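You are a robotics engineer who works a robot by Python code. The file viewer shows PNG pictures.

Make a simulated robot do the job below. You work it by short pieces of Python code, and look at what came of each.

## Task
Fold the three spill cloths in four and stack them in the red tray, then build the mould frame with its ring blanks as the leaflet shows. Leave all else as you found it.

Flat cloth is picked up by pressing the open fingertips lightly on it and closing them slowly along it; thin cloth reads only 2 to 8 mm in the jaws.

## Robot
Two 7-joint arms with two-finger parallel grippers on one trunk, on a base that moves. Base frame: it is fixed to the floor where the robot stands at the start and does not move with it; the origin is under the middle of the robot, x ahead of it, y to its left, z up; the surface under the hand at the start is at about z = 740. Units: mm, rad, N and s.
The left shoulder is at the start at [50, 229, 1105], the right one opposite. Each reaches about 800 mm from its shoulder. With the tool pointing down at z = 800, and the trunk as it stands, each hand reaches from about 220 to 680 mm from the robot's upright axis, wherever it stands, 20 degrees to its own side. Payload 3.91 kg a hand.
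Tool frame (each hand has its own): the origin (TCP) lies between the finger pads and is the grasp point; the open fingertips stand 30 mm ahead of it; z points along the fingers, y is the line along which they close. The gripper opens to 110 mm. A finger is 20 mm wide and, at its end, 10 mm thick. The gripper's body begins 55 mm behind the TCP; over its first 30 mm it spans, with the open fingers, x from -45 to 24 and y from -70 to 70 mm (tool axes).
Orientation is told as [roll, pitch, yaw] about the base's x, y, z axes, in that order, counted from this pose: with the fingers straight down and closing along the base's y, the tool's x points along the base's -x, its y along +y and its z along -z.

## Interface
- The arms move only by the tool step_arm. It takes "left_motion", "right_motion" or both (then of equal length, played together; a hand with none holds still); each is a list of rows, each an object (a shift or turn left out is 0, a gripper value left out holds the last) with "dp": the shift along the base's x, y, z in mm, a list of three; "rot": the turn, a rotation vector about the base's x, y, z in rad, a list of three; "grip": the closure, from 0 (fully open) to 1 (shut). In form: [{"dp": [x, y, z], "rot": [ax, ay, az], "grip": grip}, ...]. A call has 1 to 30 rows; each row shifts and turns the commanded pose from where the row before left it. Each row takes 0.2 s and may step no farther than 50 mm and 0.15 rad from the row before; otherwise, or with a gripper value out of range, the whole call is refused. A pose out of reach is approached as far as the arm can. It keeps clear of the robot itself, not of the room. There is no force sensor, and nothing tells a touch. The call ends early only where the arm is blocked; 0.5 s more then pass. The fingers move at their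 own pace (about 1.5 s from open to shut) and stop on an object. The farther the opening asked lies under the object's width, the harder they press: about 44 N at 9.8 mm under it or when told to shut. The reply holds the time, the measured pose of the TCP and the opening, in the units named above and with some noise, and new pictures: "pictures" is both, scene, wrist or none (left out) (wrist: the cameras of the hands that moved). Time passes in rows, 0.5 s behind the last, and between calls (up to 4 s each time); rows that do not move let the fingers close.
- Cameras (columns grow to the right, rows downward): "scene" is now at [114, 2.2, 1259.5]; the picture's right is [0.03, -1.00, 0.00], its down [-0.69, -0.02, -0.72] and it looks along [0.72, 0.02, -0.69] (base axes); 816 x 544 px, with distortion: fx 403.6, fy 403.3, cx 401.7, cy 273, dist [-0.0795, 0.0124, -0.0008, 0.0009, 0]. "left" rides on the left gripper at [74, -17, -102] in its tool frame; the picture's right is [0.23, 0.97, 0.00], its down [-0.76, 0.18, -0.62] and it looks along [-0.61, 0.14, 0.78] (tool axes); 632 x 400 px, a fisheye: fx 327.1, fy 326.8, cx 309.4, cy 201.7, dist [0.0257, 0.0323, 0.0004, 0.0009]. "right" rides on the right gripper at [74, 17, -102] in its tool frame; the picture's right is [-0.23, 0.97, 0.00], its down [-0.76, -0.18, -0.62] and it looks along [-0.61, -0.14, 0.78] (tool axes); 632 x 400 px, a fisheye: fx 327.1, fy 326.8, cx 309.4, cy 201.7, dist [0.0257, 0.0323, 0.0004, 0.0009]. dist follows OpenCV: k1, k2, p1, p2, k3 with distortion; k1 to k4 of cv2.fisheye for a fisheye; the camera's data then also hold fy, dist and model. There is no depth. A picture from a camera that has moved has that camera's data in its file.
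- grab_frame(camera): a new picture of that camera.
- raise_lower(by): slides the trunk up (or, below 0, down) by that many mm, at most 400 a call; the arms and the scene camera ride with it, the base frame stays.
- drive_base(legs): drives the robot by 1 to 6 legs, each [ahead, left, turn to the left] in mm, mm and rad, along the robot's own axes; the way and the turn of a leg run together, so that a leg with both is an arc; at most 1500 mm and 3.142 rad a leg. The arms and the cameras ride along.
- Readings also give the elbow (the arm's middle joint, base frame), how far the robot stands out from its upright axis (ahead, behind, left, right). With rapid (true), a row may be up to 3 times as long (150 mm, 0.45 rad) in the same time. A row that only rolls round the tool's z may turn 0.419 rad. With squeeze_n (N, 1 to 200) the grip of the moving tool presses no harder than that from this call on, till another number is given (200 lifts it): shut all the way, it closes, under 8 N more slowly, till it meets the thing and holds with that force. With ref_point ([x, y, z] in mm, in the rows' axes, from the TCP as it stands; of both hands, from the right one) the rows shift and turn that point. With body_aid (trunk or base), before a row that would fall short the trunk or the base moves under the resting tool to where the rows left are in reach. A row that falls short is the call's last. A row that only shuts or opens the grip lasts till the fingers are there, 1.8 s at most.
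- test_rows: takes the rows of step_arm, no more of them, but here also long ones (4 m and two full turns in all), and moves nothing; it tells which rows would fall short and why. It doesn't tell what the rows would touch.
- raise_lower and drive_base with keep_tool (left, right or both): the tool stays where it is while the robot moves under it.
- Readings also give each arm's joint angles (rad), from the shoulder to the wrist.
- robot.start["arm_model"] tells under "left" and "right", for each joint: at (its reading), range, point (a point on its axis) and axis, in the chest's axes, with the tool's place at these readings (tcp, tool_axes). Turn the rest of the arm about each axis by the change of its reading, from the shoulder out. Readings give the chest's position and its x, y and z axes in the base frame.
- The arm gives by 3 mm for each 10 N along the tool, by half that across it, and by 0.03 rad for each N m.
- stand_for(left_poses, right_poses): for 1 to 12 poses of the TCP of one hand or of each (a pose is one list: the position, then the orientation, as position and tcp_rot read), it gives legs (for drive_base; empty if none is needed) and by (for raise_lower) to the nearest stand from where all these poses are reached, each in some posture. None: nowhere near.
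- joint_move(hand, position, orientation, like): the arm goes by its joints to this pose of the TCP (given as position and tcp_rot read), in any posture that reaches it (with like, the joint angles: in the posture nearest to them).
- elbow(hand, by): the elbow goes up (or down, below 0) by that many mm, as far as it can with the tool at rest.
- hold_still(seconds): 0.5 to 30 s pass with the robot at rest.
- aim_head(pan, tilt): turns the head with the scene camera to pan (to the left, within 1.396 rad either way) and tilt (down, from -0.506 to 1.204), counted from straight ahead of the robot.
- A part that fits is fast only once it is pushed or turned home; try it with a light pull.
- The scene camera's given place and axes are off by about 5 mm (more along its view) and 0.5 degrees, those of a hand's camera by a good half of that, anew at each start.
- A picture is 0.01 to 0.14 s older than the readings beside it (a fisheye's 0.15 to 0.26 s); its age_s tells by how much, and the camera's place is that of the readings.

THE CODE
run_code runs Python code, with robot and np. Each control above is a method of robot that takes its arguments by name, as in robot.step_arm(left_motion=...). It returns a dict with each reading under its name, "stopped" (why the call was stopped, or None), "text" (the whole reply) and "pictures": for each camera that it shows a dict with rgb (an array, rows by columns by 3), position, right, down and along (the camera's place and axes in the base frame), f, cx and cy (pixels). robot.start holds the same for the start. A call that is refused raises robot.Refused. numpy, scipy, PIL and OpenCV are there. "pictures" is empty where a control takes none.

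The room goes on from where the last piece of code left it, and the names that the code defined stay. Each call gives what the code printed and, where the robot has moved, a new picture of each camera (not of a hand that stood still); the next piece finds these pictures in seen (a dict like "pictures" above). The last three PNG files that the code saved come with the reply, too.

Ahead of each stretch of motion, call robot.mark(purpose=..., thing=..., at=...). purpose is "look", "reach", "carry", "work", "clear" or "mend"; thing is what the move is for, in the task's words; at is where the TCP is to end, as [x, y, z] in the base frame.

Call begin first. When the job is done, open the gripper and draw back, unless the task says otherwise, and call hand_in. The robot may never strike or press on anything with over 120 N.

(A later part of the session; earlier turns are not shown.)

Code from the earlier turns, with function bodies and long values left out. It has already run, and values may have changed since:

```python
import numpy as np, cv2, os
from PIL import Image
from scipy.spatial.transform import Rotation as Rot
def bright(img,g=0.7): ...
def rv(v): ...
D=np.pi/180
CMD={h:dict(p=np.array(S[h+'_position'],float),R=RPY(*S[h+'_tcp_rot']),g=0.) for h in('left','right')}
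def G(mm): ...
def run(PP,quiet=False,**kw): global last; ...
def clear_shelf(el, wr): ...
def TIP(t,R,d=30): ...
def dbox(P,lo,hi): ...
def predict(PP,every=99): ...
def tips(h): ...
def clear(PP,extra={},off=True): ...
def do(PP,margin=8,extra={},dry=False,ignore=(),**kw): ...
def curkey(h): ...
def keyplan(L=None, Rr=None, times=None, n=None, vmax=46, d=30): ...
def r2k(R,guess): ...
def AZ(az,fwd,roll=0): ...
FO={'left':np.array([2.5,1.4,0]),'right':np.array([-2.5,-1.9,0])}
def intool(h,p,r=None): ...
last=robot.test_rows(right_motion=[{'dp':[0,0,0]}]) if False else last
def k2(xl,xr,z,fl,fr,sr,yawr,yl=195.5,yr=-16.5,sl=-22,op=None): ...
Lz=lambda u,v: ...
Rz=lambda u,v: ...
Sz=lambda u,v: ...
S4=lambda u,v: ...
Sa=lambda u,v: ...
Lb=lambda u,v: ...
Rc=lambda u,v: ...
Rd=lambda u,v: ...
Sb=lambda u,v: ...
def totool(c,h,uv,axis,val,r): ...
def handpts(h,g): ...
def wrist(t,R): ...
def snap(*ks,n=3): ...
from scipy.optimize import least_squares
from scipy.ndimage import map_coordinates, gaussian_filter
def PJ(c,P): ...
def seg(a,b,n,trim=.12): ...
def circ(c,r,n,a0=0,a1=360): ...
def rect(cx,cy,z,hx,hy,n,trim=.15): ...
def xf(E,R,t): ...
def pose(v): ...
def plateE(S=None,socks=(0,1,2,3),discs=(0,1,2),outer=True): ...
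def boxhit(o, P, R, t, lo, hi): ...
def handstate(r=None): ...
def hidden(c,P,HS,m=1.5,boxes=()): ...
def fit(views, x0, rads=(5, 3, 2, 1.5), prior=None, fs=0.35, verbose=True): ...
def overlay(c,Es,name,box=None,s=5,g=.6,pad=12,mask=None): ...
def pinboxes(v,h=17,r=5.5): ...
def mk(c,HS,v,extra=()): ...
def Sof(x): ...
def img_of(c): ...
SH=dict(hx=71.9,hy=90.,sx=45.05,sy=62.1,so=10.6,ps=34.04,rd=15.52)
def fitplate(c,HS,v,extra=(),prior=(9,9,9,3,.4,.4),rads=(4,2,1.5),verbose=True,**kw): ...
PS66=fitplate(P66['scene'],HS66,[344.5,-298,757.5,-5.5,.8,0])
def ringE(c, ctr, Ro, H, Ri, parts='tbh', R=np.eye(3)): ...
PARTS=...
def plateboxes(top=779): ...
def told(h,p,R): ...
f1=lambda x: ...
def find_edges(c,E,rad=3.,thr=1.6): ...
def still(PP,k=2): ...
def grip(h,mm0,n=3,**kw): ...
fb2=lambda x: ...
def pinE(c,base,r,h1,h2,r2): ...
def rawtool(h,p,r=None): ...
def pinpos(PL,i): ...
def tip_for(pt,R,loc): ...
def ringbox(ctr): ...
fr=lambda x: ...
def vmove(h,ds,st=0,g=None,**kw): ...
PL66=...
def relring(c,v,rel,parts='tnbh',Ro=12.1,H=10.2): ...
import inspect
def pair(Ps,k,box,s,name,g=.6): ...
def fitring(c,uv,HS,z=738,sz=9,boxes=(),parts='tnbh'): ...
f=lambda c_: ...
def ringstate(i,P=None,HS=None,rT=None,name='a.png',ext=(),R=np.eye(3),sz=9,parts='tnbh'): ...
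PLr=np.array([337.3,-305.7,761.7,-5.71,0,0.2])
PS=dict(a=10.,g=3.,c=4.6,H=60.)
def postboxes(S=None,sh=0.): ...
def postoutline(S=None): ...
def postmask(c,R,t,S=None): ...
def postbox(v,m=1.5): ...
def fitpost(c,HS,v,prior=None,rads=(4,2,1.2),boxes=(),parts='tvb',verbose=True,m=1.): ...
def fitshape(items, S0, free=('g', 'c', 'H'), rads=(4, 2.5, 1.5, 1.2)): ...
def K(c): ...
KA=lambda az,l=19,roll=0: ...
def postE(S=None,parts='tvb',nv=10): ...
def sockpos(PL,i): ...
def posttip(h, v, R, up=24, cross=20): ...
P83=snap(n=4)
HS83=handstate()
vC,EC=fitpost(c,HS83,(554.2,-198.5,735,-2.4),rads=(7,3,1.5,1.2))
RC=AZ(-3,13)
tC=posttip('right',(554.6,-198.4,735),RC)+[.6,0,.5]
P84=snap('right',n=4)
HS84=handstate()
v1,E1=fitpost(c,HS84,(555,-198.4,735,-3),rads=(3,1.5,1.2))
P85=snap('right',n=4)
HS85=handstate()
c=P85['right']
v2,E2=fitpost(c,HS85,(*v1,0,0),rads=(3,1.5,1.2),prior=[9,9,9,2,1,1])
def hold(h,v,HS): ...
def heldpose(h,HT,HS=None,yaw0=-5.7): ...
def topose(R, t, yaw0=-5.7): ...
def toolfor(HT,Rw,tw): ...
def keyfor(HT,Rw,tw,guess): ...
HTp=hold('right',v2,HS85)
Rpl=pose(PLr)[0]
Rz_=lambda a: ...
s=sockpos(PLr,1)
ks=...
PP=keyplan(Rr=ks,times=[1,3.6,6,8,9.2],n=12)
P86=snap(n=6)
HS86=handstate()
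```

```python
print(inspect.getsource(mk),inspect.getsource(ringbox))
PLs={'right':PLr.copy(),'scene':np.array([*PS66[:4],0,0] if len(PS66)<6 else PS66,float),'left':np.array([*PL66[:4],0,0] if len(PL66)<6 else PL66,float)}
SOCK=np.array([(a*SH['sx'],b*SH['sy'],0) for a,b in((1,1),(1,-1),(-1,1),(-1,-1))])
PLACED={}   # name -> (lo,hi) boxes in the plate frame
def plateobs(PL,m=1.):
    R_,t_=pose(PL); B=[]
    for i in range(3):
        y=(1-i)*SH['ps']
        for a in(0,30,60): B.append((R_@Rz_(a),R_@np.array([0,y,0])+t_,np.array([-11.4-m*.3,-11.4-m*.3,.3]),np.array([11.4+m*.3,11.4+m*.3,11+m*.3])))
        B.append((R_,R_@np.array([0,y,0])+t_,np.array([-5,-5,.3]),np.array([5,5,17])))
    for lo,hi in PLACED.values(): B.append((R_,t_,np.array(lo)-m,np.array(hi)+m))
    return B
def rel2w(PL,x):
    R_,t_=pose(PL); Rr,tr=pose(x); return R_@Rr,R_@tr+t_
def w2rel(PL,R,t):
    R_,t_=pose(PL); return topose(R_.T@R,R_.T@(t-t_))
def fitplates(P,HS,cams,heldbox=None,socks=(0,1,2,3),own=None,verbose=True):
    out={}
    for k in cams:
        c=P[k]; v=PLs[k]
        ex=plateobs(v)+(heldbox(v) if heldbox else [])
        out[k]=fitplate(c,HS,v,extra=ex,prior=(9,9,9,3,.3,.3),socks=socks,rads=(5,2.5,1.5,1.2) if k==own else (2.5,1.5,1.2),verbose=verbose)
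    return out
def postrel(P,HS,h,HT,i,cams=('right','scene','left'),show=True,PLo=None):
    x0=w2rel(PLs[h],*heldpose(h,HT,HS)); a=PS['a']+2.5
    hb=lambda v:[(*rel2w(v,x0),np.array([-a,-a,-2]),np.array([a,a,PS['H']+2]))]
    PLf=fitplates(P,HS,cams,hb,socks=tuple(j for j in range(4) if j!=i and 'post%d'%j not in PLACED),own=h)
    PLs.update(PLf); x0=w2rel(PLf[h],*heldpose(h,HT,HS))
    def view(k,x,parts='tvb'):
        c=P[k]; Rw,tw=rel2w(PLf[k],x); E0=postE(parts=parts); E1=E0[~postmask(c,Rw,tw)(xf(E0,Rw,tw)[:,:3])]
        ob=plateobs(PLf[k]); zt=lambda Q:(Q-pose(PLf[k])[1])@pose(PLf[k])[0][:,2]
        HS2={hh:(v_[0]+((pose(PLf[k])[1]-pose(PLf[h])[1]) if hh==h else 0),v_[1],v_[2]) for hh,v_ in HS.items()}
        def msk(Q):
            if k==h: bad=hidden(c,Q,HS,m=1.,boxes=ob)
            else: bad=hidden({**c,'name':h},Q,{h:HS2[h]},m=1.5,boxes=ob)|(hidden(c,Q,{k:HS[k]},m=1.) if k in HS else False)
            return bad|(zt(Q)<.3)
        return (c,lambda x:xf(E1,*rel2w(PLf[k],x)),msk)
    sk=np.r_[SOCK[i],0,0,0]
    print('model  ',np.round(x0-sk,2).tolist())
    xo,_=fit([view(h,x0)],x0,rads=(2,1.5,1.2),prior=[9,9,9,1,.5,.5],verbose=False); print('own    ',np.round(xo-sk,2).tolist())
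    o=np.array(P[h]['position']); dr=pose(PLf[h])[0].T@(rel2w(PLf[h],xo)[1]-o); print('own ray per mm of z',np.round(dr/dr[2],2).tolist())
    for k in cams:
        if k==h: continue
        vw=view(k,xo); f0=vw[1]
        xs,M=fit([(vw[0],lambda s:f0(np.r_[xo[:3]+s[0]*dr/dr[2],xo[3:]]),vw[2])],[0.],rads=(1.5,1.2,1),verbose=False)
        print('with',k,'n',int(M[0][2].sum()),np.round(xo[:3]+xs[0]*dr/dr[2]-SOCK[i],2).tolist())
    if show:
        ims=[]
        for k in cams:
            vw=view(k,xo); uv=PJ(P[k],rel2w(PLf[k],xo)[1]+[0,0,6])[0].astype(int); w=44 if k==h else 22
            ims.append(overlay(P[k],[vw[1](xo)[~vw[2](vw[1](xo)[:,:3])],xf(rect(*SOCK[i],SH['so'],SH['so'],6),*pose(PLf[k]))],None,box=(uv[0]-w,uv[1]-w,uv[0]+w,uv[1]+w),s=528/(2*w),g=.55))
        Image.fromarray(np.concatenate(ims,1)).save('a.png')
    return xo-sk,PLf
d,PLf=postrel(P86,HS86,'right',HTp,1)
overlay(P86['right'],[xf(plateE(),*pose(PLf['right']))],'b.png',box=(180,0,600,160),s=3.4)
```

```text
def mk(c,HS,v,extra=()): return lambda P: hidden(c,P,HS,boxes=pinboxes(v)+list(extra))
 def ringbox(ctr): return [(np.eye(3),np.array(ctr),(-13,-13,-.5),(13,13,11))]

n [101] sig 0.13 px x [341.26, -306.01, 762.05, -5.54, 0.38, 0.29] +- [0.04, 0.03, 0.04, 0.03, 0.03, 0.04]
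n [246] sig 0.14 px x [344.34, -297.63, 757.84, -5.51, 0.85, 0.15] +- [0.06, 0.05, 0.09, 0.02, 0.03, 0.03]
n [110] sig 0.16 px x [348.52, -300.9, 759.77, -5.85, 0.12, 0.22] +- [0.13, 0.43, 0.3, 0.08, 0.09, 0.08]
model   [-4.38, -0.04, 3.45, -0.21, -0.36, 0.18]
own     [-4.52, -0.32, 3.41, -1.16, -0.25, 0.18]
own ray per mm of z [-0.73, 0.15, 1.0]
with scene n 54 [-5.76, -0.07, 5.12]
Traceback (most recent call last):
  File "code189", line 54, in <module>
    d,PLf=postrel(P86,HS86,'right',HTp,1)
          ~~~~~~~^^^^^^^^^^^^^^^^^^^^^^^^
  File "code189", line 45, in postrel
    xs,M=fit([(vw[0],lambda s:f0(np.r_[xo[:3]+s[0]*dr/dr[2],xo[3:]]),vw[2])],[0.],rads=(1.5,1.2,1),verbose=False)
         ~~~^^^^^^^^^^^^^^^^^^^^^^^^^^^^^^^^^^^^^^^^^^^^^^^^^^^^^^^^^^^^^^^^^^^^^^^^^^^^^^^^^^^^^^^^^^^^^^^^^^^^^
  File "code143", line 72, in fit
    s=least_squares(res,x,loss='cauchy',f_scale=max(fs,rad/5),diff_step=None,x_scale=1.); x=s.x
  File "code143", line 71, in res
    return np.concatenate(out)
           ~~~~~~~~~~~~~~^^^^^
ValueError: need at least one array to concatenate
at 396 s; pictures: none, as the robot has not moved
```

```python
d,PLf=postrel(P86,HS86,'right',HTp,1,cams=('right','scene'))
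overlay(P86['right'],[xf(plateE(),*pose(PLf['right']))],'b.png',box=(180,0,600,160),s=3.4)
Image.fromarray(bright(P86['left']['rgb'],.6)).crop((200,130,400,300)).resize((1200,1020),Image.BICUBIC).save('c.png')
```

```text
n [99] sig 0.09 px x [341.12, -305.92, 762.1, -5.64, 0.32, 0.23] +- [0.02, 0.02, 0.02, 0.01, 0.02, 0.02]
n [246] sig 0.14 px x [344.34, -297.63, 757.84, -5.51, 0.85, 0.15] +- [0.06, 0.05, 0.09, 0.02, 0.03, 0.03]
model   [-4.12, -0.05, 3.29, -0.11, -0.29, 0.24]
own     [-4.26, -0.33, 3.25, -1.06, -0.18, 0.24]
own ray per mm of z [-0.73, 0.15, 1.0]
with scene n 53 [-5.75, -0.03, 5.31]
b.png (180, 0, 600, 160) 3.33
at 396 s; pictures: a.png, b.png, c.png
```

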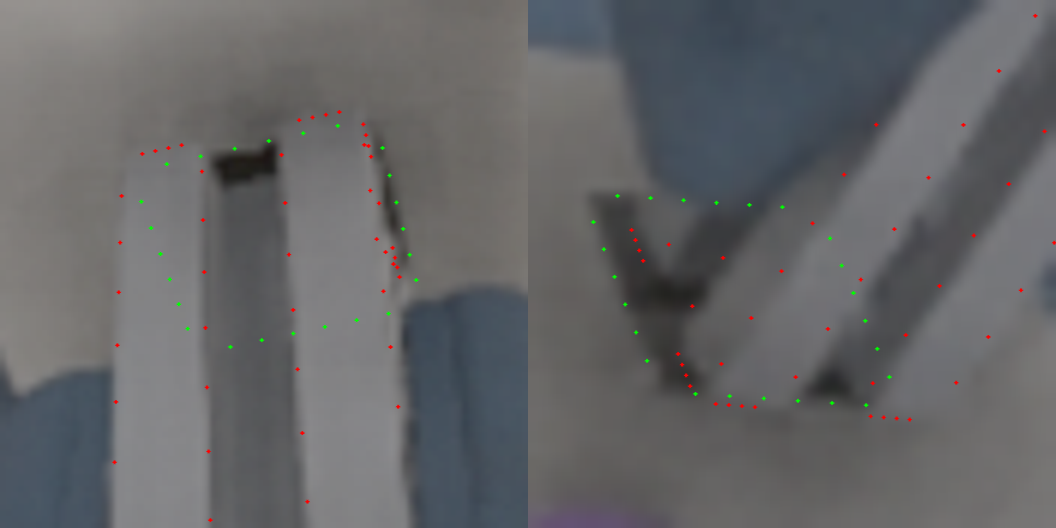

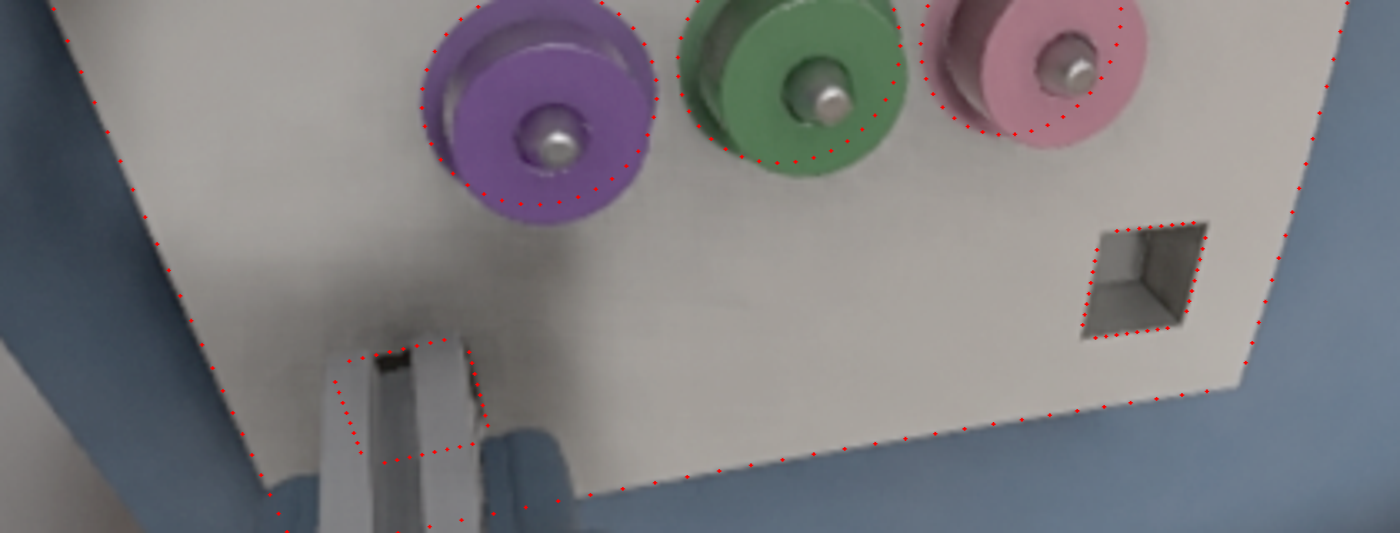

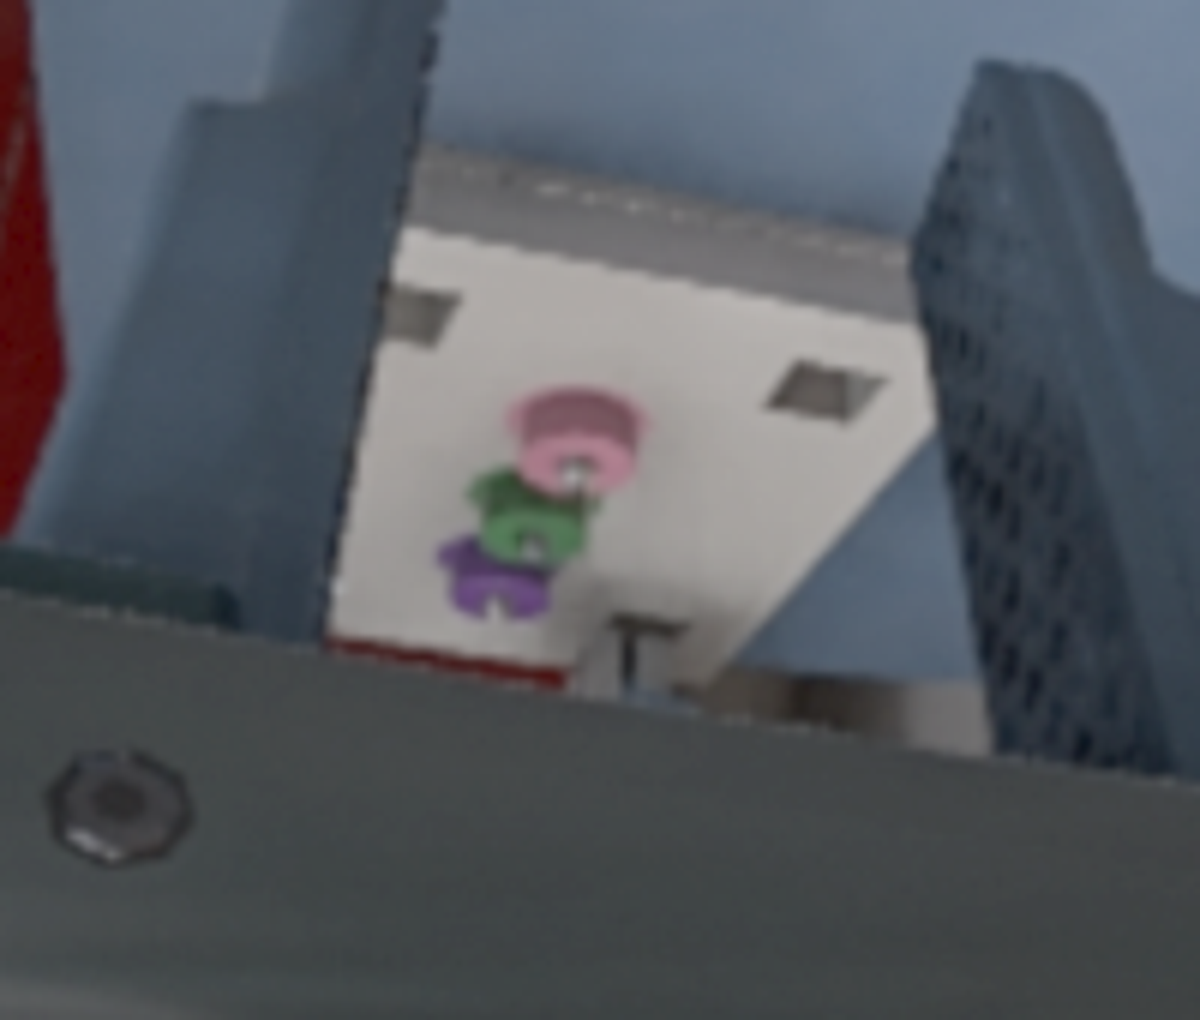

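```python
c=P86['left']; PLl=fitplates(P86,HS86,('left',),None,socks=(0,2))['left']; PLs['left']=PLl
xo=np.r_[SOCK[1]+[-4.26,-.33,3.25],-.5,-.18,.24]; ims=[]
for s_ in (0,2):
    x=xo+np.r_[s_*np.array([-.73,.15,1]),0,0,0]; Rw,tw=rel2w(PLl,x); E0=postE(); E1=E0[~postmask(c,Rw,tw)(xf(E0,Rw,tw)[:,:3])]
    uv=PJ(c,tw)[0].astype(int)
    ims.append(overlay(c,[xf(E1,Rw,tw),xf(rect(*SOCK[1],SH['so'],SH['so'],6),*pose(PLl))],None,box=(uv[0]-16,uv[1]-12,uv[0]+16,uv[1]+20),s=20,g=.9))
Image.fromarray(np.concatenate(ims,1)).save('a.png')
# groove centre against the socket's centre, along the picture's rows
I=np.asarray(c['f32']).mean(2)
def prof(p0,p1,n=81):
    Q=np.linspace(p0,p1,n); uv=PJ(c,Q); return map_coordinates(I,[uv[:,1],uv[:,0]],order=3)
R_,t_=pose(PLl); xs=np.linspace(-20,20,81)
for z in (8,10,12,14):
    pr=prof(R_@(SOCK[1]+[-20,7,z])+t_,R_@(SOCK[1]+[20,7,z])+t_); w=np.clip(np.median(pr[15:55])-pr,0,None)*(np.abs(xs+5)<5); print(z,round((w*xs).sum()/w.sum(),2))
pr=prof(R_@(SOCK[1]+[-20,8,0])+t_,R_@(SOCK[1]+[20,8,0])+t_); print(np.round(pr[::2]).astype(int).tolist())
```

```text
n [105] sig 0.15 px x [348.41, -300.66, 759.99, -5.91, 0.08, 0.26] +- [0.14, 0.42, 0.31, 0.08, 0.09, 0.08]
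8 -5.14
10 -5.07
12 -5.09
14 -5.22
[61, 60, 59, 58, 56, 56, 56, 54, 50, 44, 34, 25, 20, 19, 18, 18, 20, 22, 23, 23, 23, 23, 24, 24, 24, 24, 25, 27, 28, 31, 35, 43, 51, 55, 58, 58, 58, 59, 59, 60, 62]
at 396 s; pictures: a.png
```

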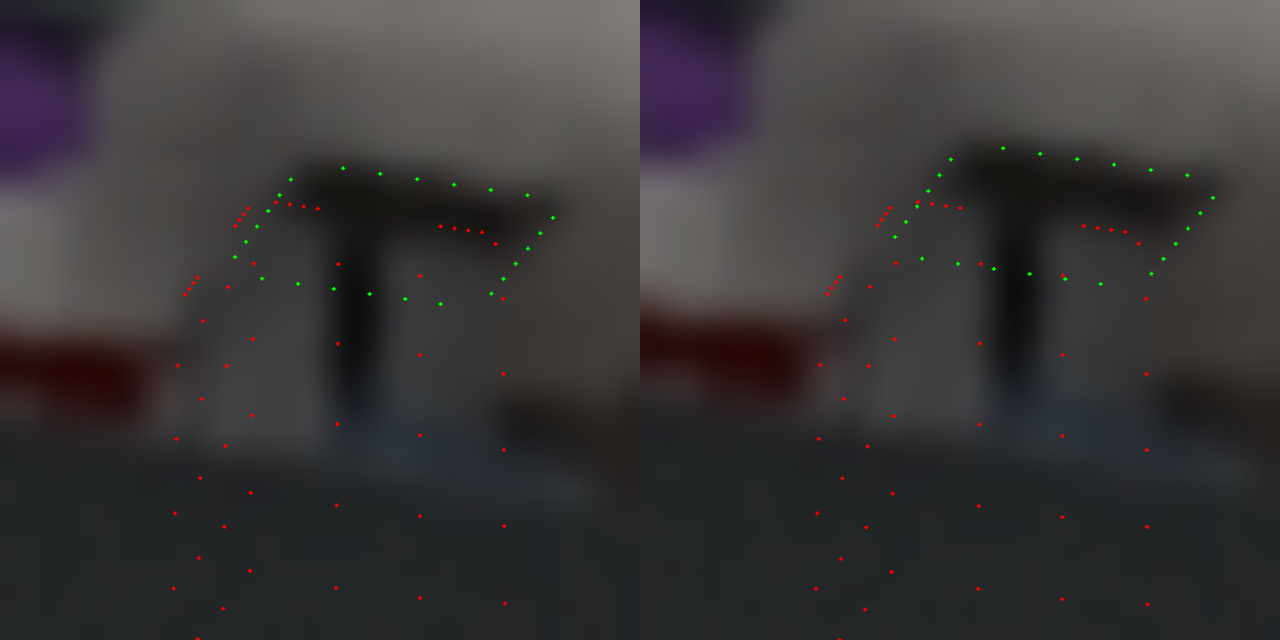

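```python
def nudge(h,HT,dpos,drot=(0,0,0),n=2,st=3,PL=None,via=None,**kw):
    # shift the held part by dpos (plate axes) and turn it by drot (deg, about its own origin)
    c=CMD[h]; Rp=Rz_((PLs[h] if PL is None else PL)[3]); t0=c['p']+c['R']@HT[1]; rows=[]
    path_=via if via is not None else [(k/n,k/n) for k in range(1,n+1)]
    for a,b in path_:
        dR=rv(Rp@np.array(drot,float)*D*a); dd=Rp@(np.array(dpos,float)*[a,a,b]); R=dR@c['R']
        rows.append((t0+dd-R@HT[1],R,c['g']))
    return run({h:rows+[rows[-1]]*st},**kw)
r=nudge('right',HTp,(5.0,.2,-2.3),(0,0,.3))
P87=snap(n=6); HS87=handstate()
d,PLf=postrel(P87,HS87,'right',HTp,1,cams=('right','scene'))
```

```text
right p [ 376.9 -368.1  814.9] err [-0.4  0.4 -0.1] rerr(deg) [ 0.1  0.3 -0.3] open 19.3 elbow [191.0, -628.1, 976.1] q [1.913, 1.211, -1.686, 2.342, -1.548, 1.557, -1.911]
chest [19.2, -116.0, 935.8] stopped None t 397.2
n [96] sig 0.10 px x [340.98, -305.88, 762.12, -5.65, 0.35, 0.2] +- [0.02, 0.02, 0.03, 0.02, 0.02, 0.03]
n [245] sig 0.14 px x [344.31, -297.62, 757.88, -5.51, 0.86, 0.17] +- [0.06, 0.05, 0.09, 0.02, 0.03, 0.03]
model   [0.47, 0.37, 1.0, -0.1, -0.33, 0.33]
own     [0.7, 0.53, 0.71, -0.4, 0.08, 0.27]
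own ray per mm of z [-0.73, 0.15, 1.0]
with scene n 48 [-1.41, 0.95, 3.62]
at 397 s; pictures: scene, right, a.png
```

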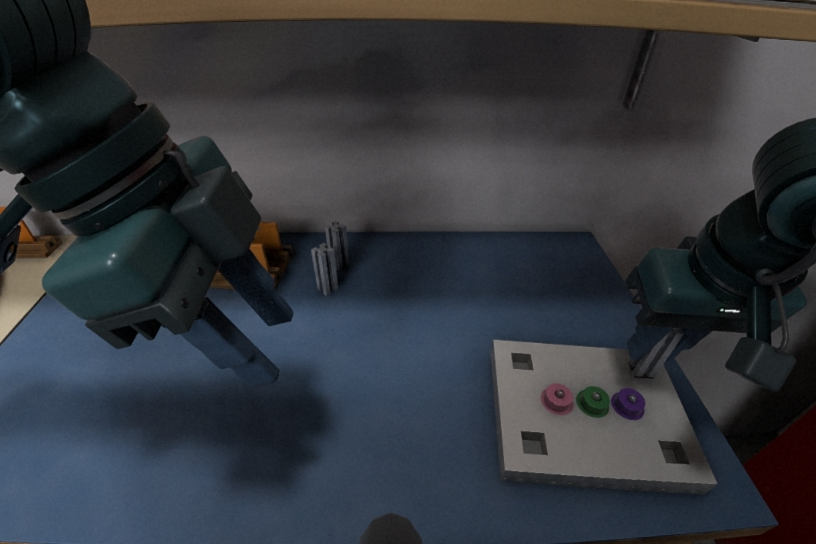

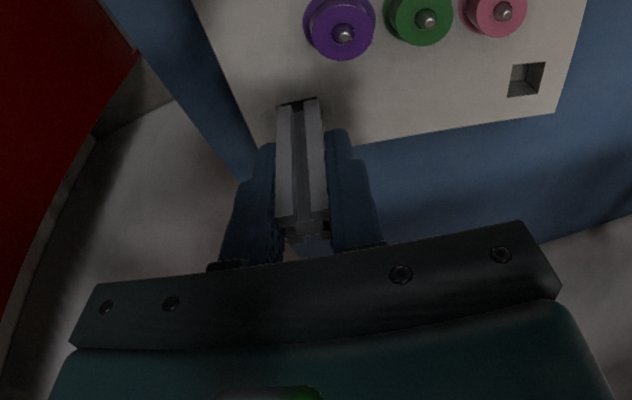

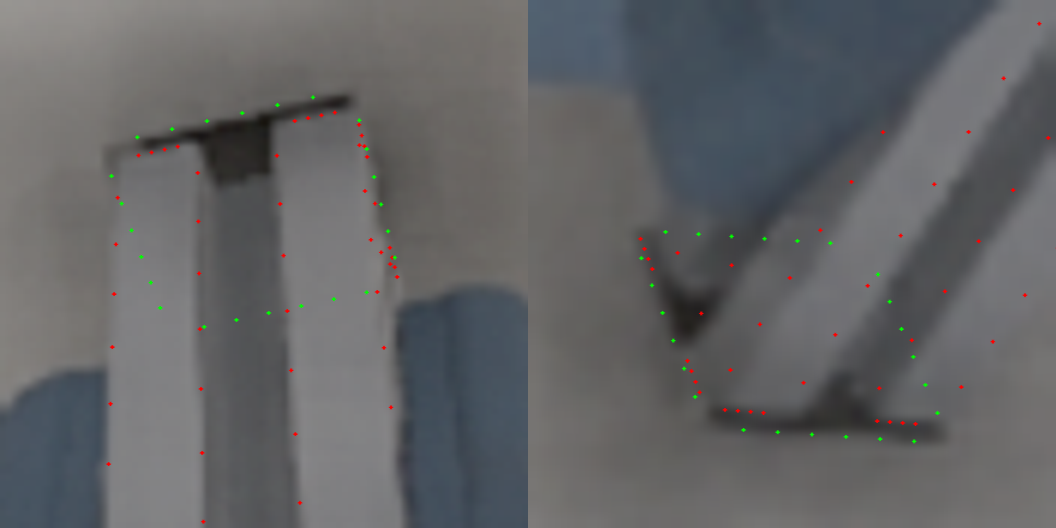

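```python
def lag(h): return np.array(last[h+'_position'])-CMD[h]['p']
robot.mark(purpose='carry',thing='post',at=(CMD['right']['p']+[0,-.6,-16]).tolist())
r=nudge('right',HTp,(-.15,-.65,-5.5),via=[(1,.15),(1,.55),(1,1)],st=0)
if lag('right')[2]<1.2:
    r=nudge('right',HTp,(0,0,-14),via=[(1,.3),(1,.65),(1,1)],st=2)
P88=snap(n=5); HS88=handstate()
d,PLf=postrel(P88,HS88,'right',HTp,1,cams=('right','scene'))
```

```text
right p [ 376.9 -369.2  811.8] err [-0.2 -0.   2.3] rerr(deg) [ 0.   0.1 -0.3] open 19.3 elbow [190.0, -629.0, 975.0] q [1.904, 1.216, -1.689, 2.346, -1.56, 1.55, -1.913]
chest [18.9, -115.9, 935.9] stopped None t 398.0
n [97] sig 0.11 px x [341.21, -306.09, 761.75, -5.65, 0.32, 0.07] +- [0.03, 0.02, 0.03, 0.02, 0.02, 0.03]
n [245] sig 0.13 px x [344.28, -297.62, 757.93, -5.51, 0.84, 0.16] +- [0.05, 0.04, 0.08, 0.02, 0.03, 0.03]
model   [0.49, -0.56, -1.86, -0.1, -0.29, 0.28]
own     [-1.5, 0.1, -1.2, -0.17, 0.23, 1.4]
own ray per mm of z [-0.71, 0.14, 1.0]
with scene n 37 [-1.9, 0.18, -0.63]
at 398 s; pictures: scene, right, a.png
```

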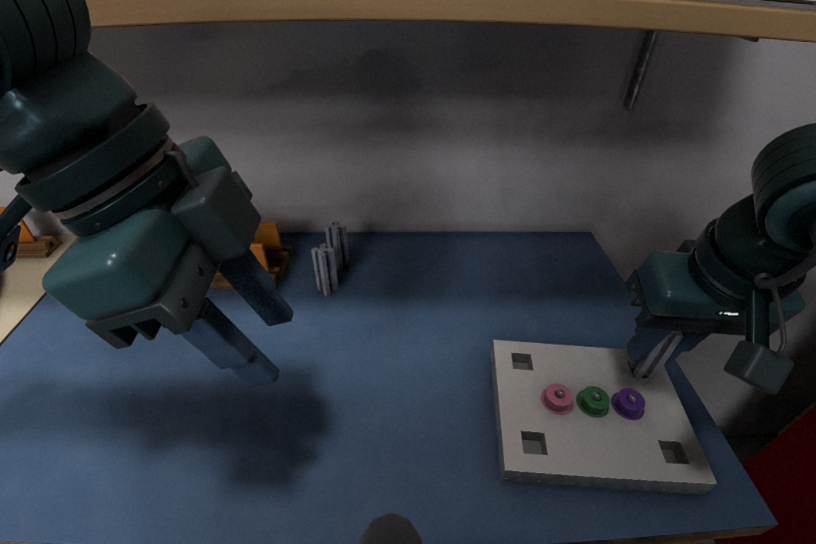

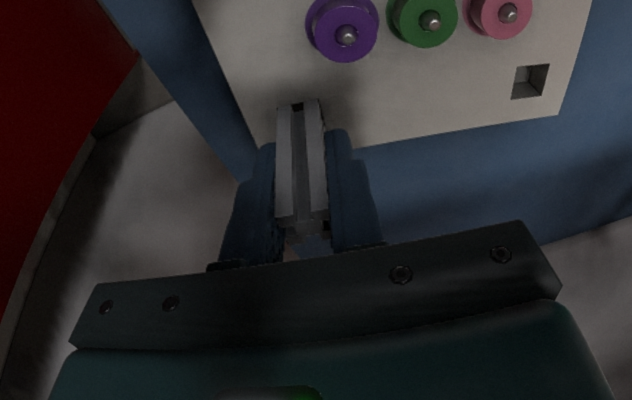

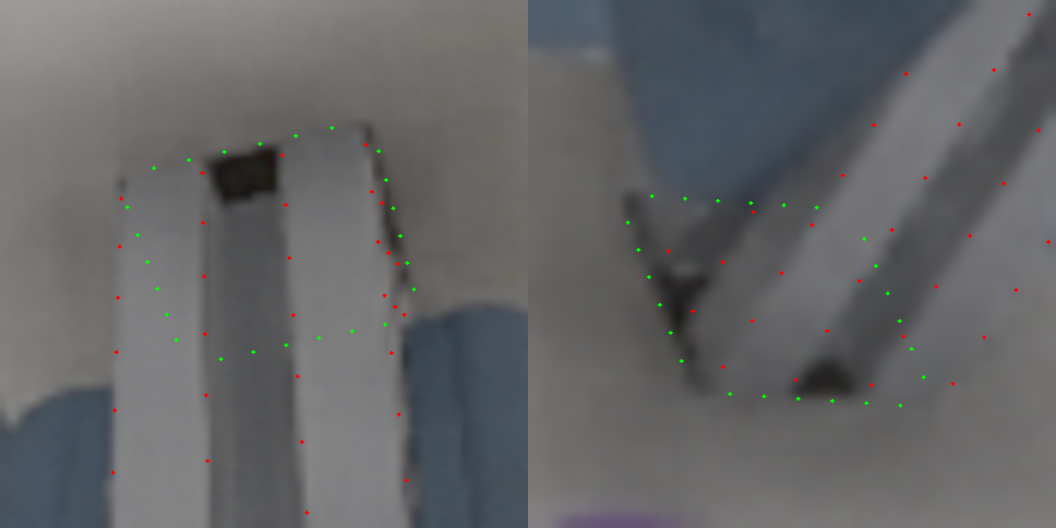

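```python
k_=1-1.9/135
PS.update({q:PS[q]*k_ for q in PS}); print(PS)
camT=np.array([74,17,-102.]); HTp=(HTp[0],camT+(HTp[1]-camT)*k_)
r=nudge('right',HTp,(1.0,.25,-1.2),via=[(.3,-2),(1,-2.2),(1,-.6),(1,1)],st=0)
if lag('right')[2]<1.2:
    r=nudge('right',HTp,(0,0,-13),via=[(1,.3),(1,.65),(1,1)],st=2)
P89=snap(n=5); HS89=handstate()
d,PLf=postrel(P89,HS89,'right',HTp,1,cams=('right','scene'))
```

```text
{'a': 9.809962962962961, 'g': 3.223977777777778, 'c': 4.831037037037037, 'H': 66.25422222222223, 'gl': 3.223977777777778}
right p [ 378.3 -369.3  807.7] err [ 0.2 -0.3 -0.6] rerr(deg) [ 0.   0.2 -0.3] open 19.3 elbow [190.1, -628.0, 977.0] q [1.93, 1.215, -1.731, 2.344, -1.566, 1.531, -1.913]
chest [19.3, -116.1, 935.4] stopped None t 399.2
right p [ 378.  -369.2  795.9] err [-0.1 -0.2  0.6] rerr(deg) [ 0.   0.2 -0.3] open 19.3 elbow [190.1, -629.2, 973.0] q [1.901, 1.218, -1.747, 2.354, -1.604, 1.508, -1.906]
chest [19.2, -116.0, 935.4] stopped None t 400.3
n [103] sig 0.09 px x [341.04, -305.92, 762.4, -5.66, 0.32, 0.26] +- [0.02, 0.01, 0.02, 0.01, 0.01, 0.02]
n [242] sig 0.14 px x [344.29, -297.61, 757.82, -5.51, 0.86, 0.17] +- [0.06, 0.05, 0.09, 0.02, 0.03, 0.03]
model   [0.42, -0.39, -16.35, -0.09, -0.3, 0.15]
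own     [-0.52, -0.44, -16.15, -0.75, -0.23, 0.64]
own ray per mm of z [-0.72, 0.15, 1.0]
with scene n 26 [-0.38, -0.47, -16.34]
at 400 s; pictures: scene, right, a.png
```

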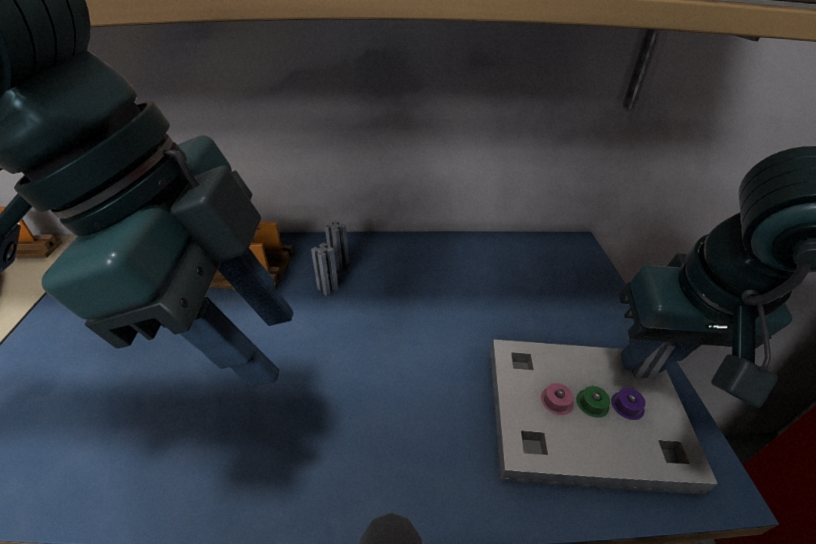

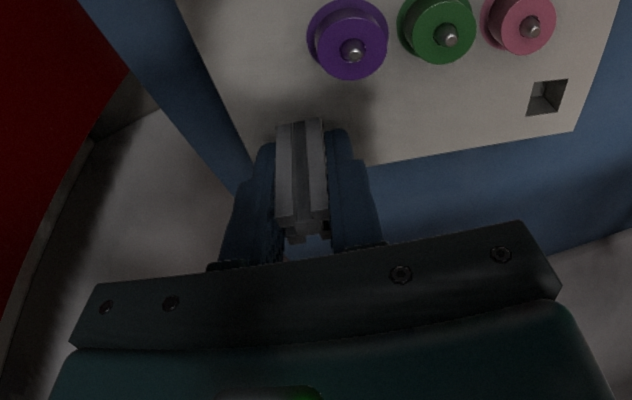

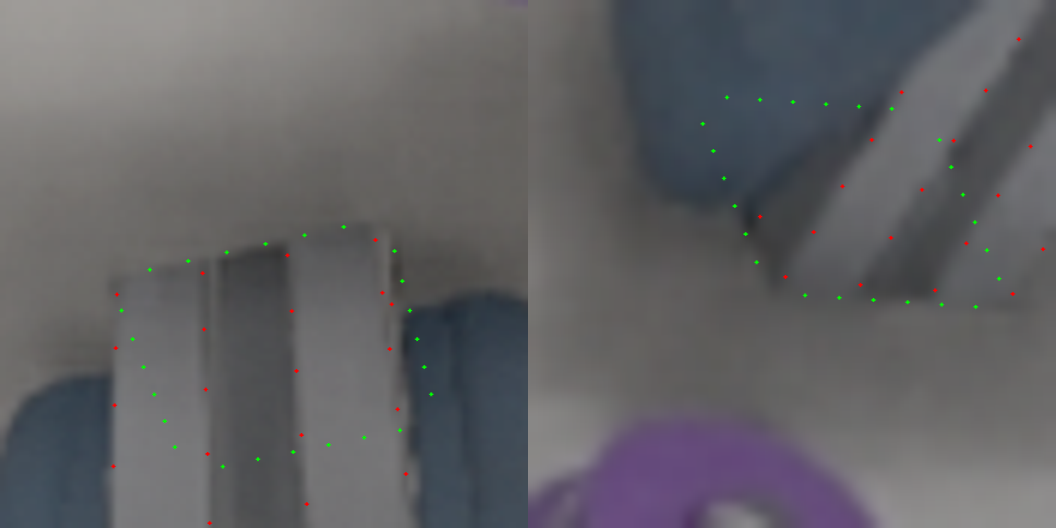

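```python
robot.mark(purpose='work',thing='post',at=last['right_position'])
r=vmove('right',[(0,0,-4),(0,0,-8.5)],st=1)
zs=last['right_position'][2]; Pa=snap('right',n=3); HSa=handstate()
z0=CMD['right']['p'][2]
r=vmove('right',[(0,0,zs-4-z0),(0,0,zs+.5-z0),(0,0,zs+2.5-z0)],st=2)
Pb=snap('right',n=3); HSb=handstate()
d,_=postrel(Pa,HSa,'right',HTp,1,cams=('right',),show=False)
d,_=postrel(Pb,HSb,'right',HTp,1,cams=('right',),show=False)
pair([Pa,Pb],'right',(250,90,370,260),5,'a.png')
```

```text
right p [ 377.8 -369.1  795.9] err [-0.3 -0.1  9.1] rerr(deg) [-0.1 -0.2 -0.4] open 19.3 elbow [190.1, -629.0, 971.9] q [1.895, 1.218, -1.745, 2.356, -1.611, 1.506, -1.904]
chest [18.2, -115.7, 935.9] stopped None t 401.0
right p [ 377.9 -369.4  797.9] err [-0.2 -0.4 -0.5] rerr(deg) [0. 0. 0.] open 19.3 elbow [190.1, -628.9, 972.9] q [1.899, 1.22, -1.737, 2.354, -1.6, 1.513, -1.909]
chest [19.2, -116.1, 935.2] stopped None t 402.1
n [102] sig 0.09 px x [341.14, -305.8, 762.26, -5.67, 0.31, 0.22] +- [0.02, 0.01, 0.02, 0.01, 0.01, 0.02]
model   [0.46, -0.53, -16.23, -0.11, -0.4, -0.21]
own     [-0.07, -0.48, -16.44, -0.38, -0.29, 0.25]
own ray per mm of z [-0.73, 0.15, 1.0]
n [101] sig 0.10 px x [340.98, -305.83, 762.53, -5.69, 0.34, 0.28] +- [0.02, 0.01, 0.02, 0.02, 0.01, 0.02]
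model   [0.61, -0.64, -14.43, 0.28, -0.32, -0.04]
own     [0.01, -0.75, -14.84, -0.38, -0.38, 0.58]
own ray per mm of z [-0.73, 0.15, 1.0]
at 402 s; pictures: scene, a.png
```

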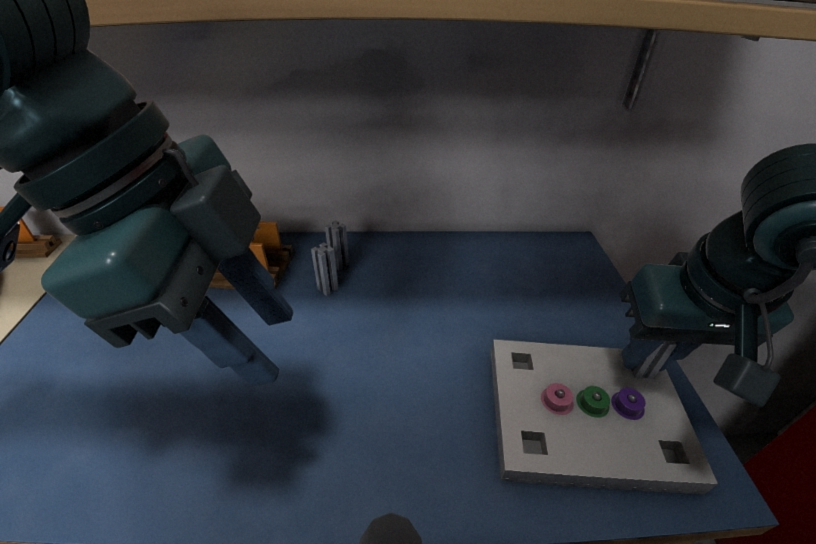

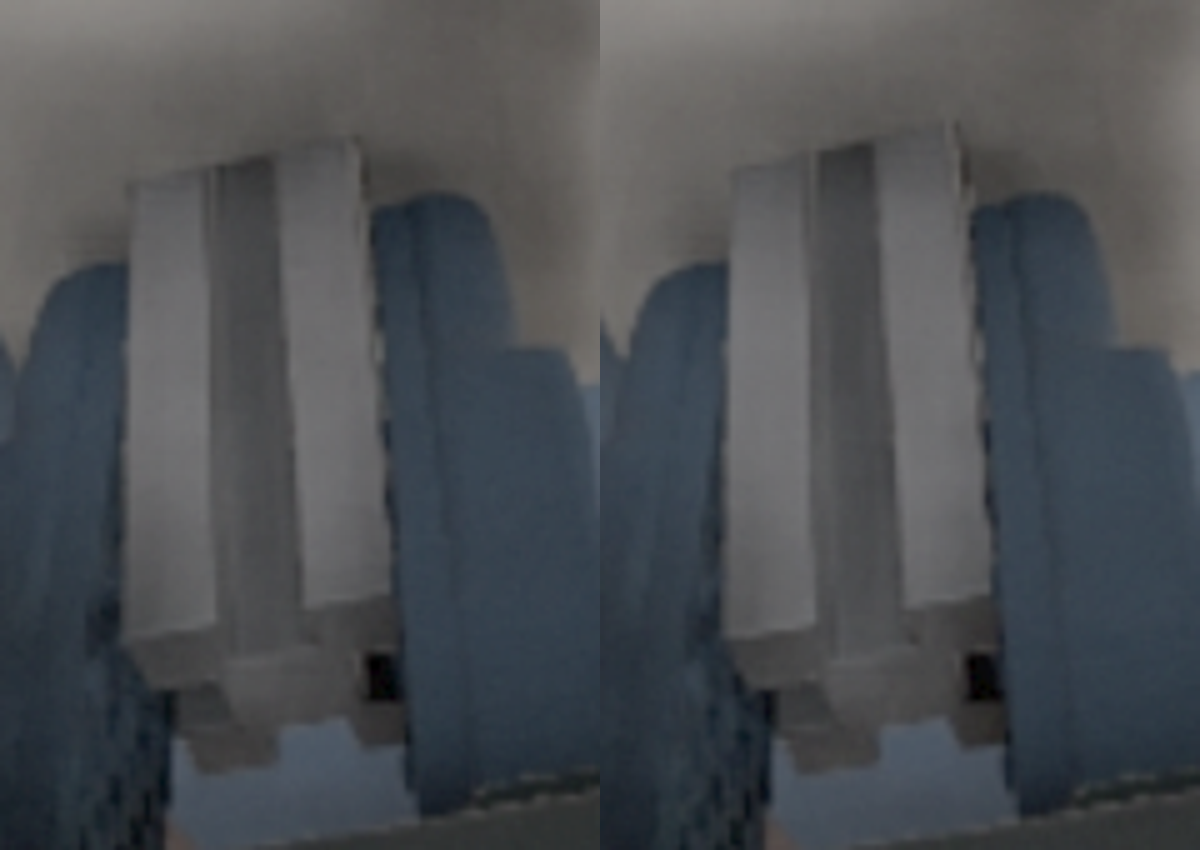

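```python
c=P89['right']; PL_=PLs['right']; PL_=fitplates(P89,HS89,('right',),lambda v:[(*rel2w(v,np.r_[SOCK[1],0]),np.array([-13,-13,0]),np.array([13,13,55]))],socks=(0,2,3))['right']
so=SH['so']; sx,sy=SOCK[0,:2]
def sockE(x): return xf(np.concatenate([seg((sx+so,sy-so,-x[0]),(sx+so,sy+so,-x[0]),10,.3),seg((sx-so,sy+so,-x[0]),(sx+so,sy+so,-x[0]),10,.3)]),*pose(PL_))
ims=[]
for dd in (14,16,18):
    ims.append(overlay(c,[xf(rect(sx,sy,0,so,so,6),*pose(PL_)),xf(rect(sx,sy,-dd,so,so,12,.02),*pose(PL_))],None,box=(505,65,580,130),s=6.5,g=.5))
Image.fromarray(np.concatenate(ims,1)).save('a.png')
```

```text
n [102] sig 0.09 px x [341.02, -305.91, 762.41, -5.67, 0.32, 0.26] +- [0.02, 0.01, 0.02, 0.01, 0.01, 0.02]
at 402 s; pictures: a.png
```

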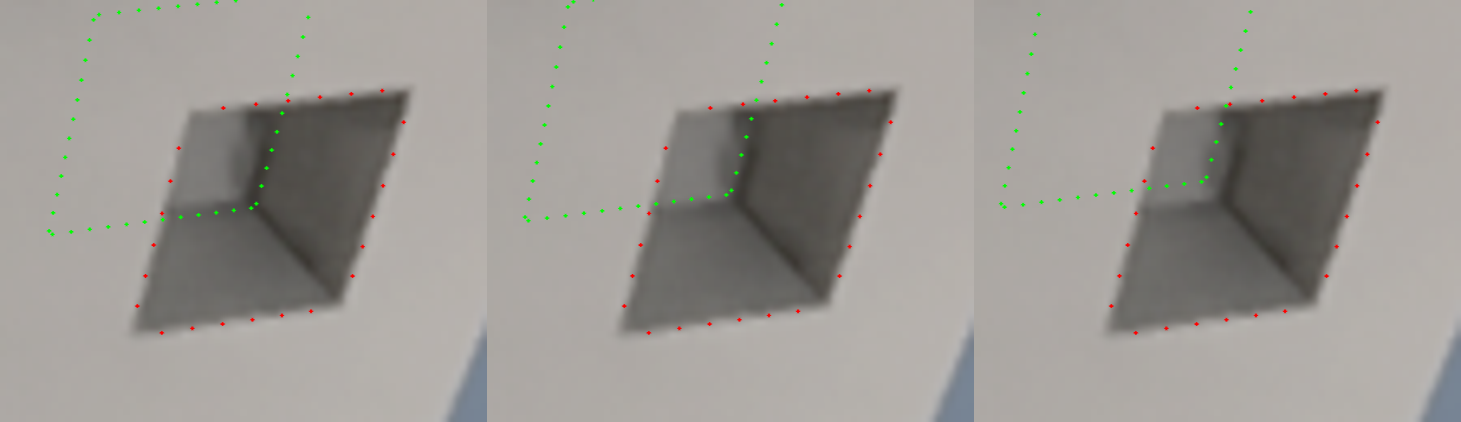

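```python
def oclear(PP,h,obs,HT=None,hb=None):
    # distance of the hand (and of the held part, box hb in its own frame) to oriented boxes (R,t,lo,hi), in told coordinates
    res={}
    if HT is not None:
        g=np.array(np.meshgrid(*[np.linspace(a,b,max(2,int((b-a)/5)+1)) for a,b in zip(*hb)])).reshape(3,-1).T@HT[0].T+HT[1]
    for i,(p,R,gr) in enumerate(PP[h]):
        sets={'hand':(handpts(h,gr if HT is None else G(last[h+'_opening']))+FO[h])@R.T+p}
        if HT is not None: sets['part']=g@R.T+p
        for sn,W in sets.items():
            for k,(Rb,tb,lo,hi) in obs.items():
                d=float(dbox((W-tb)@Rb,lo,hi))
                if (sn,k) not in res or d<res[sn,k][0]: res[sn,k]=(round(d,1),i)
    print({k:v for k,v in res.items() if v[0]<25}); return res
def pbox(v): return (*pose(v),np.array([-10,-10,0.]),np.array([10,10,66.5]))
def plateparts(PL):
    R_,t_=pose(PL); o={'plate':(R_,t_,np.array([-72,-90,-22.]),np.array([72,90,0.])),'rings':(R_,t_,np.array([-12.5,-46.5,0]),np.array([12.5,46.5,10.5])),'pins':(R_,t_,np.array([-4,-38,0]),np.array([4,38,16.]))}
    for k,(lo,hi) in PLACED.items(): o[k]=(R_,t_,np.array(lo,float),np.array(hi,float))
    return o
robot.mark(purpose='clear',thing='post',at=[410,-371,806])
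z0=CMD['right']['p'][2]
r=vmove('right',[(0,0,795.3-z0)],quiet=True)
r=vmove('right',[(0,0,0)],g=G(37),quiet=True)
PLACED['post1']=(SOCK[1]+[-10,-10,0],SOCK[1]+[10,10,50.5])
vA=np.array([524.,-27,736.3,-43.7]); vB=np.array([576.5,-36.2,736.3,-37.8])
t0=tips('right'); print(t0)
PP=keyplan(Rr=[(t0[0]+18,t0[1]-1.8,774,*KA(-5.7,13),38),(t0[0]+50,t0[1]+4,778,*KA(-6,13),40),(458,-290,775,*KA(-10,13),44),(466,-140,768,*KA(-15,13),48),(472,-48,765,*KA(-20,13),48),(497,-17,763,*KA(-28,13),48)],times=[1.3,2.8,5,8.2,10.5,12],n=16)
res=oclear(PP,'right',{**plateparts(PLs['right']),'A':pbox(vA),'B':pbox(vB)})
predict(PP)
do(still(PP,2),extra={'rack':PARTS['rack']},dry=True)
```

```text
[ 384.8 -369.5  766.1]
{('hand', 'plate'): (3.7, 0), ('hand', 'post1'): (8.0, 2), ('hand', 'A'): (10.7, 15)}
right 15 [491.  -13.8 792.2] e0 elb [ 366.9 -281.1  996.5] wr [453.3   6.3 977.4] shelf 20 [1.78, -0.14, -1.7, 1.22, -1.54, 1.55, -1.3]
right forearm-shelf room 9
{'right shelf': (27, 5), 'right rack': (19, 17), 'right zmin': (759, 14), 'hands': (1, 11), 'right forearm': (9, 11)}
18 rows: every row is in reach
NOT OK ['hands'] True
at 403 s; pictures: scene, right
```

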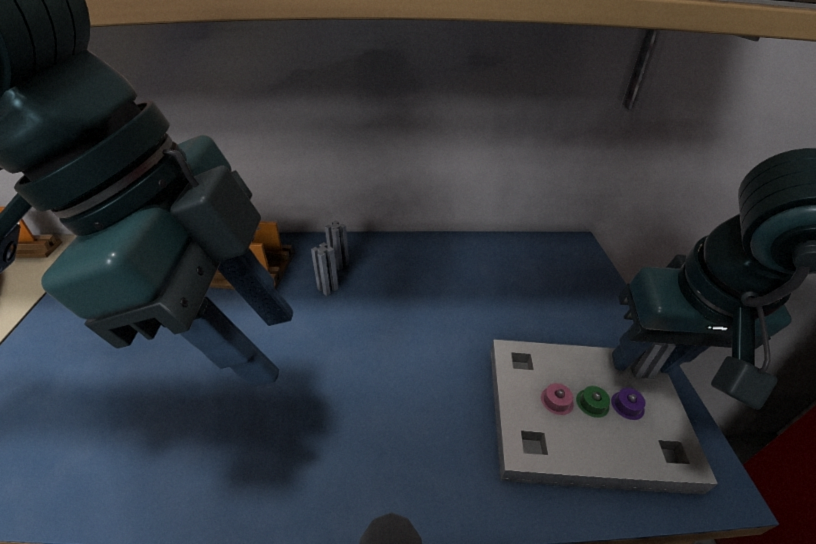

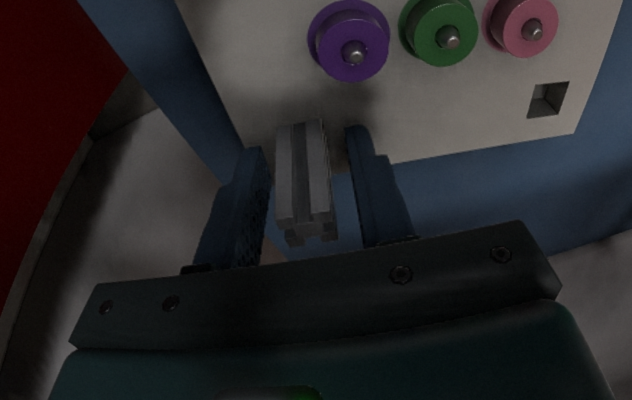

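```python
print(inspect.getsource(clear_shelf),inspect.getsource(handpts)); print(curkey('left'))
# post D in the stored left-camera and scene pictures
for nme in ('P63','P64','P65','P66','P86'):
    P_=globals()[nme]
    for k in P_: print(nme,k,np.round(PJ(P_[k],np.array([[628,343,770.]]))[0]),np.round(np.linalg.norm(np.array(P_[k]['position'])-[628,343,770])))
Rk=[(t0[0]+18,t0[1]-1.8,774,*KA(-5.7,13),38),(t0[0]+50,t0[1]+4,776,*KA(-6,13),40),(460,-290,770,*KA(-10,14),44),(468,-140,762,*KA(-15,15),48),(473,-48,761,*KA(-20,15),48),(497,-17,761,*KA(-28,14),48)]
Lk=[(315,30,868,-82,6,-16,40),(330,130,835,-62,12,-8,42),(385,255,790,-35,18,0,44),(480,340,768,-12,19,-2,44),(555,349,764,*KA(-7,19),44),(598,345,763,*KA(-7,19),44)]
PP=keyplan(L=Lk,Rr=Rk,times=[1.5,3.3,5.8,8.8,10.8,12.2])
res=oclear(PP,'right',{**plateparts(PLs['right']),'A':pbox(vA),'B':pbox(vB)})
predict(PP)
do(still(PP,2),extra={'rack':PARTS['rack'],'postD':PARTS['postD']},dry=True)
```

```text
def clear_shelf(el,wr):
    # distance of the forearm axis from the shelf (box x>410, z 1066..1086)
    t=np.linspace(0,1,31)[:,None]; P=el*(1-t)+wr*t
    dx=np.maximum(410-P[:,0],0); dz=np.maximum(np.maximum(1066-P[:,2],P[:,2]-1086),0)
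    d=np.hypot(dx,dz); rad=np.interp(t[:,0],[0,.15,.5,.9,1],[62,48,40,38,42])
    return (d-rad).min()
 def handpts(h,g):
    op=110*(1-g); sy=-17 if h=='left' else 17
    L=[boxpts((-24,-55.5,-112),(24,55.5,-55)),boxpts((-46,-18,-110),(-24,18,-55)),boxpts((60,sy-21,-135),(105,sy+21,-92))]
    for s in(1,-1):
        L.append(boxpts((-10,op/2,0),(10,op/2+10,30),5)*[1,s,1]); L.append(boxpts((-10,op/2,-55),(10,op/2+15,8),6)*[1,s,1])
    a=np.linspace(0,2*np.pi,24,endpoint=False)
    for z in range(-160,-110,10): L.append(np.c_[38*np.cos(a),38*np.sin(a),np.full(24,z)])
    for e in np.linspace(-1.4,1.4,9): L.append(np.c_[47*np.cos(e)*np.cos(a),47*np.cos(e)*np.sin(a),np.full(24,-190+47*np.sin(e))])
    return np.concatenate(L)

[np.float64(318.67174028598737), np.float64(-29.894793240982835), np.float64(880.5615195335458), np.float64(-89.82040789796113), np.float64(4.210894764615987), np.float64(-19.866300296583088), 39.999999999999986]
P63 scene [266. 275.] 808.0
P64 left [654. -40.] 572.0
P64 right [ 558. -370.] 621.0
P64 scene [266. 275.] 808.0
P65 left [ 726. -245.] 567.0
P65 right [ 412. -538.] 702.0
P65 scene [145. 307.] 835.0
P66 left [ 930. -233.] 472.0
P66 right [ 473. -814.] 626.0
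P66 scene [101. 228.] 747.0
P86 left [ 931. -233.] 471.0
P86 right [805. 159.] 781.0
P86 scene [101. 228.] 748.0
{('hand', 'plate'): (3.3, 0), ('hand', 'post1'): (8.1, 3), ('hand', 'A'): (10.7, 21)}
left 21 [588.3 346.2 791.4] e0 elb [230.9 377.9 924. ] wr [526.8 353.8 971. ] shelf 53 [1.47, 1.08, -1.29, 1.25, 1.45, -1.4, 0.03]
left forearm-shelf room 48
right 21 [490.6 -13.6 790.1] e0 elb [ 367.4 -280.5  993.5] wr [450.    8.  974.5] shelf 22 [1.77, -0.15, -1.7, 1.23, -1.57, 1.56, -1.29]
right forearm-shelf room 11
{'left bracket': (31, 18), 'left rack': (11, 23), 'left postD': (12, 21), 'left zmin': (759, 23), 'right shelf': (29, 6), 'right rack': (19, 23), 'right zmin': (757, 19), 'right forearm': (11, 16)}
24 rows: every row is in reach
at 403 s; pictures: scene
```

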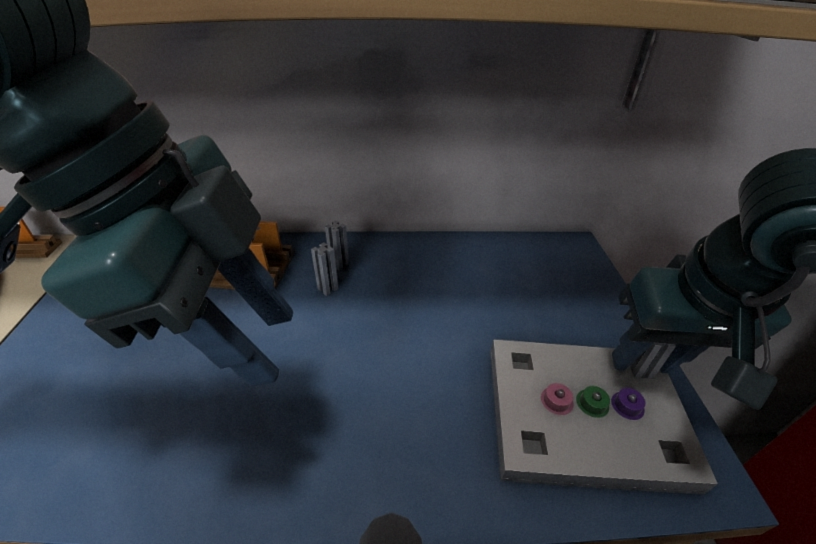

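```python
Lk=[(315,30,868,-82,6,-16,40),(330,130,835,-62,12,-8,42),(385,255,790,-35,18,0,44),(475,338,770,-12,19,-2,44),(540,350,766,*KA(-7,19),44),(580,348,765,*KA(-7,19),44)]
PP=keyplan(L=Lk,Rr=Rk,times=[1.5,3.3,5.8,8.8,10.8,12.2])
robot.mark(purpose='reach',thing='posts',at=PP['right'][-1][0].tolist())
do(still(PP,2),extra={'rack':PARTS['rack'],'postD':PARTS['postD']})
P90=snap(n=4); HS90=handstate()
```

```text
{'left bracket': (29, 18), 'left rack': (14, 23), 'left postD': (28, 23), 'left zmin': (761, 23), 'right shelf': (29, 6), 'right rack': (19, 23), 'right zmin': (757, 19), 'right forearm': (11, 16)}
24 rows: every row is in reach
left p [570.8 349.1 793.2] err [ 0.5 -0.1 -0.2] rerr(deg) [ 0.   0.  -0.1] open 43.6 elbow [214.1, 387.1, 923.2] q [1.449, 1.14, -1.269, 1.326, 1.461, -1.412, 0.044]
right p [489.9 -13.7 789.6] err [-0.7 -0.1 -0.5] rerr(deg) [-0.2  0.2 -0.1] open 47.4 elbow [367.0, -279.0, 994.9] q [1.777, -0.147, -1.707, 1.23, -1.553, 1.559, -1.285]
chest [19.1, -116.2, 935.1] stopped None t 408.3
at 408 s; pictures: scene, right, left
```

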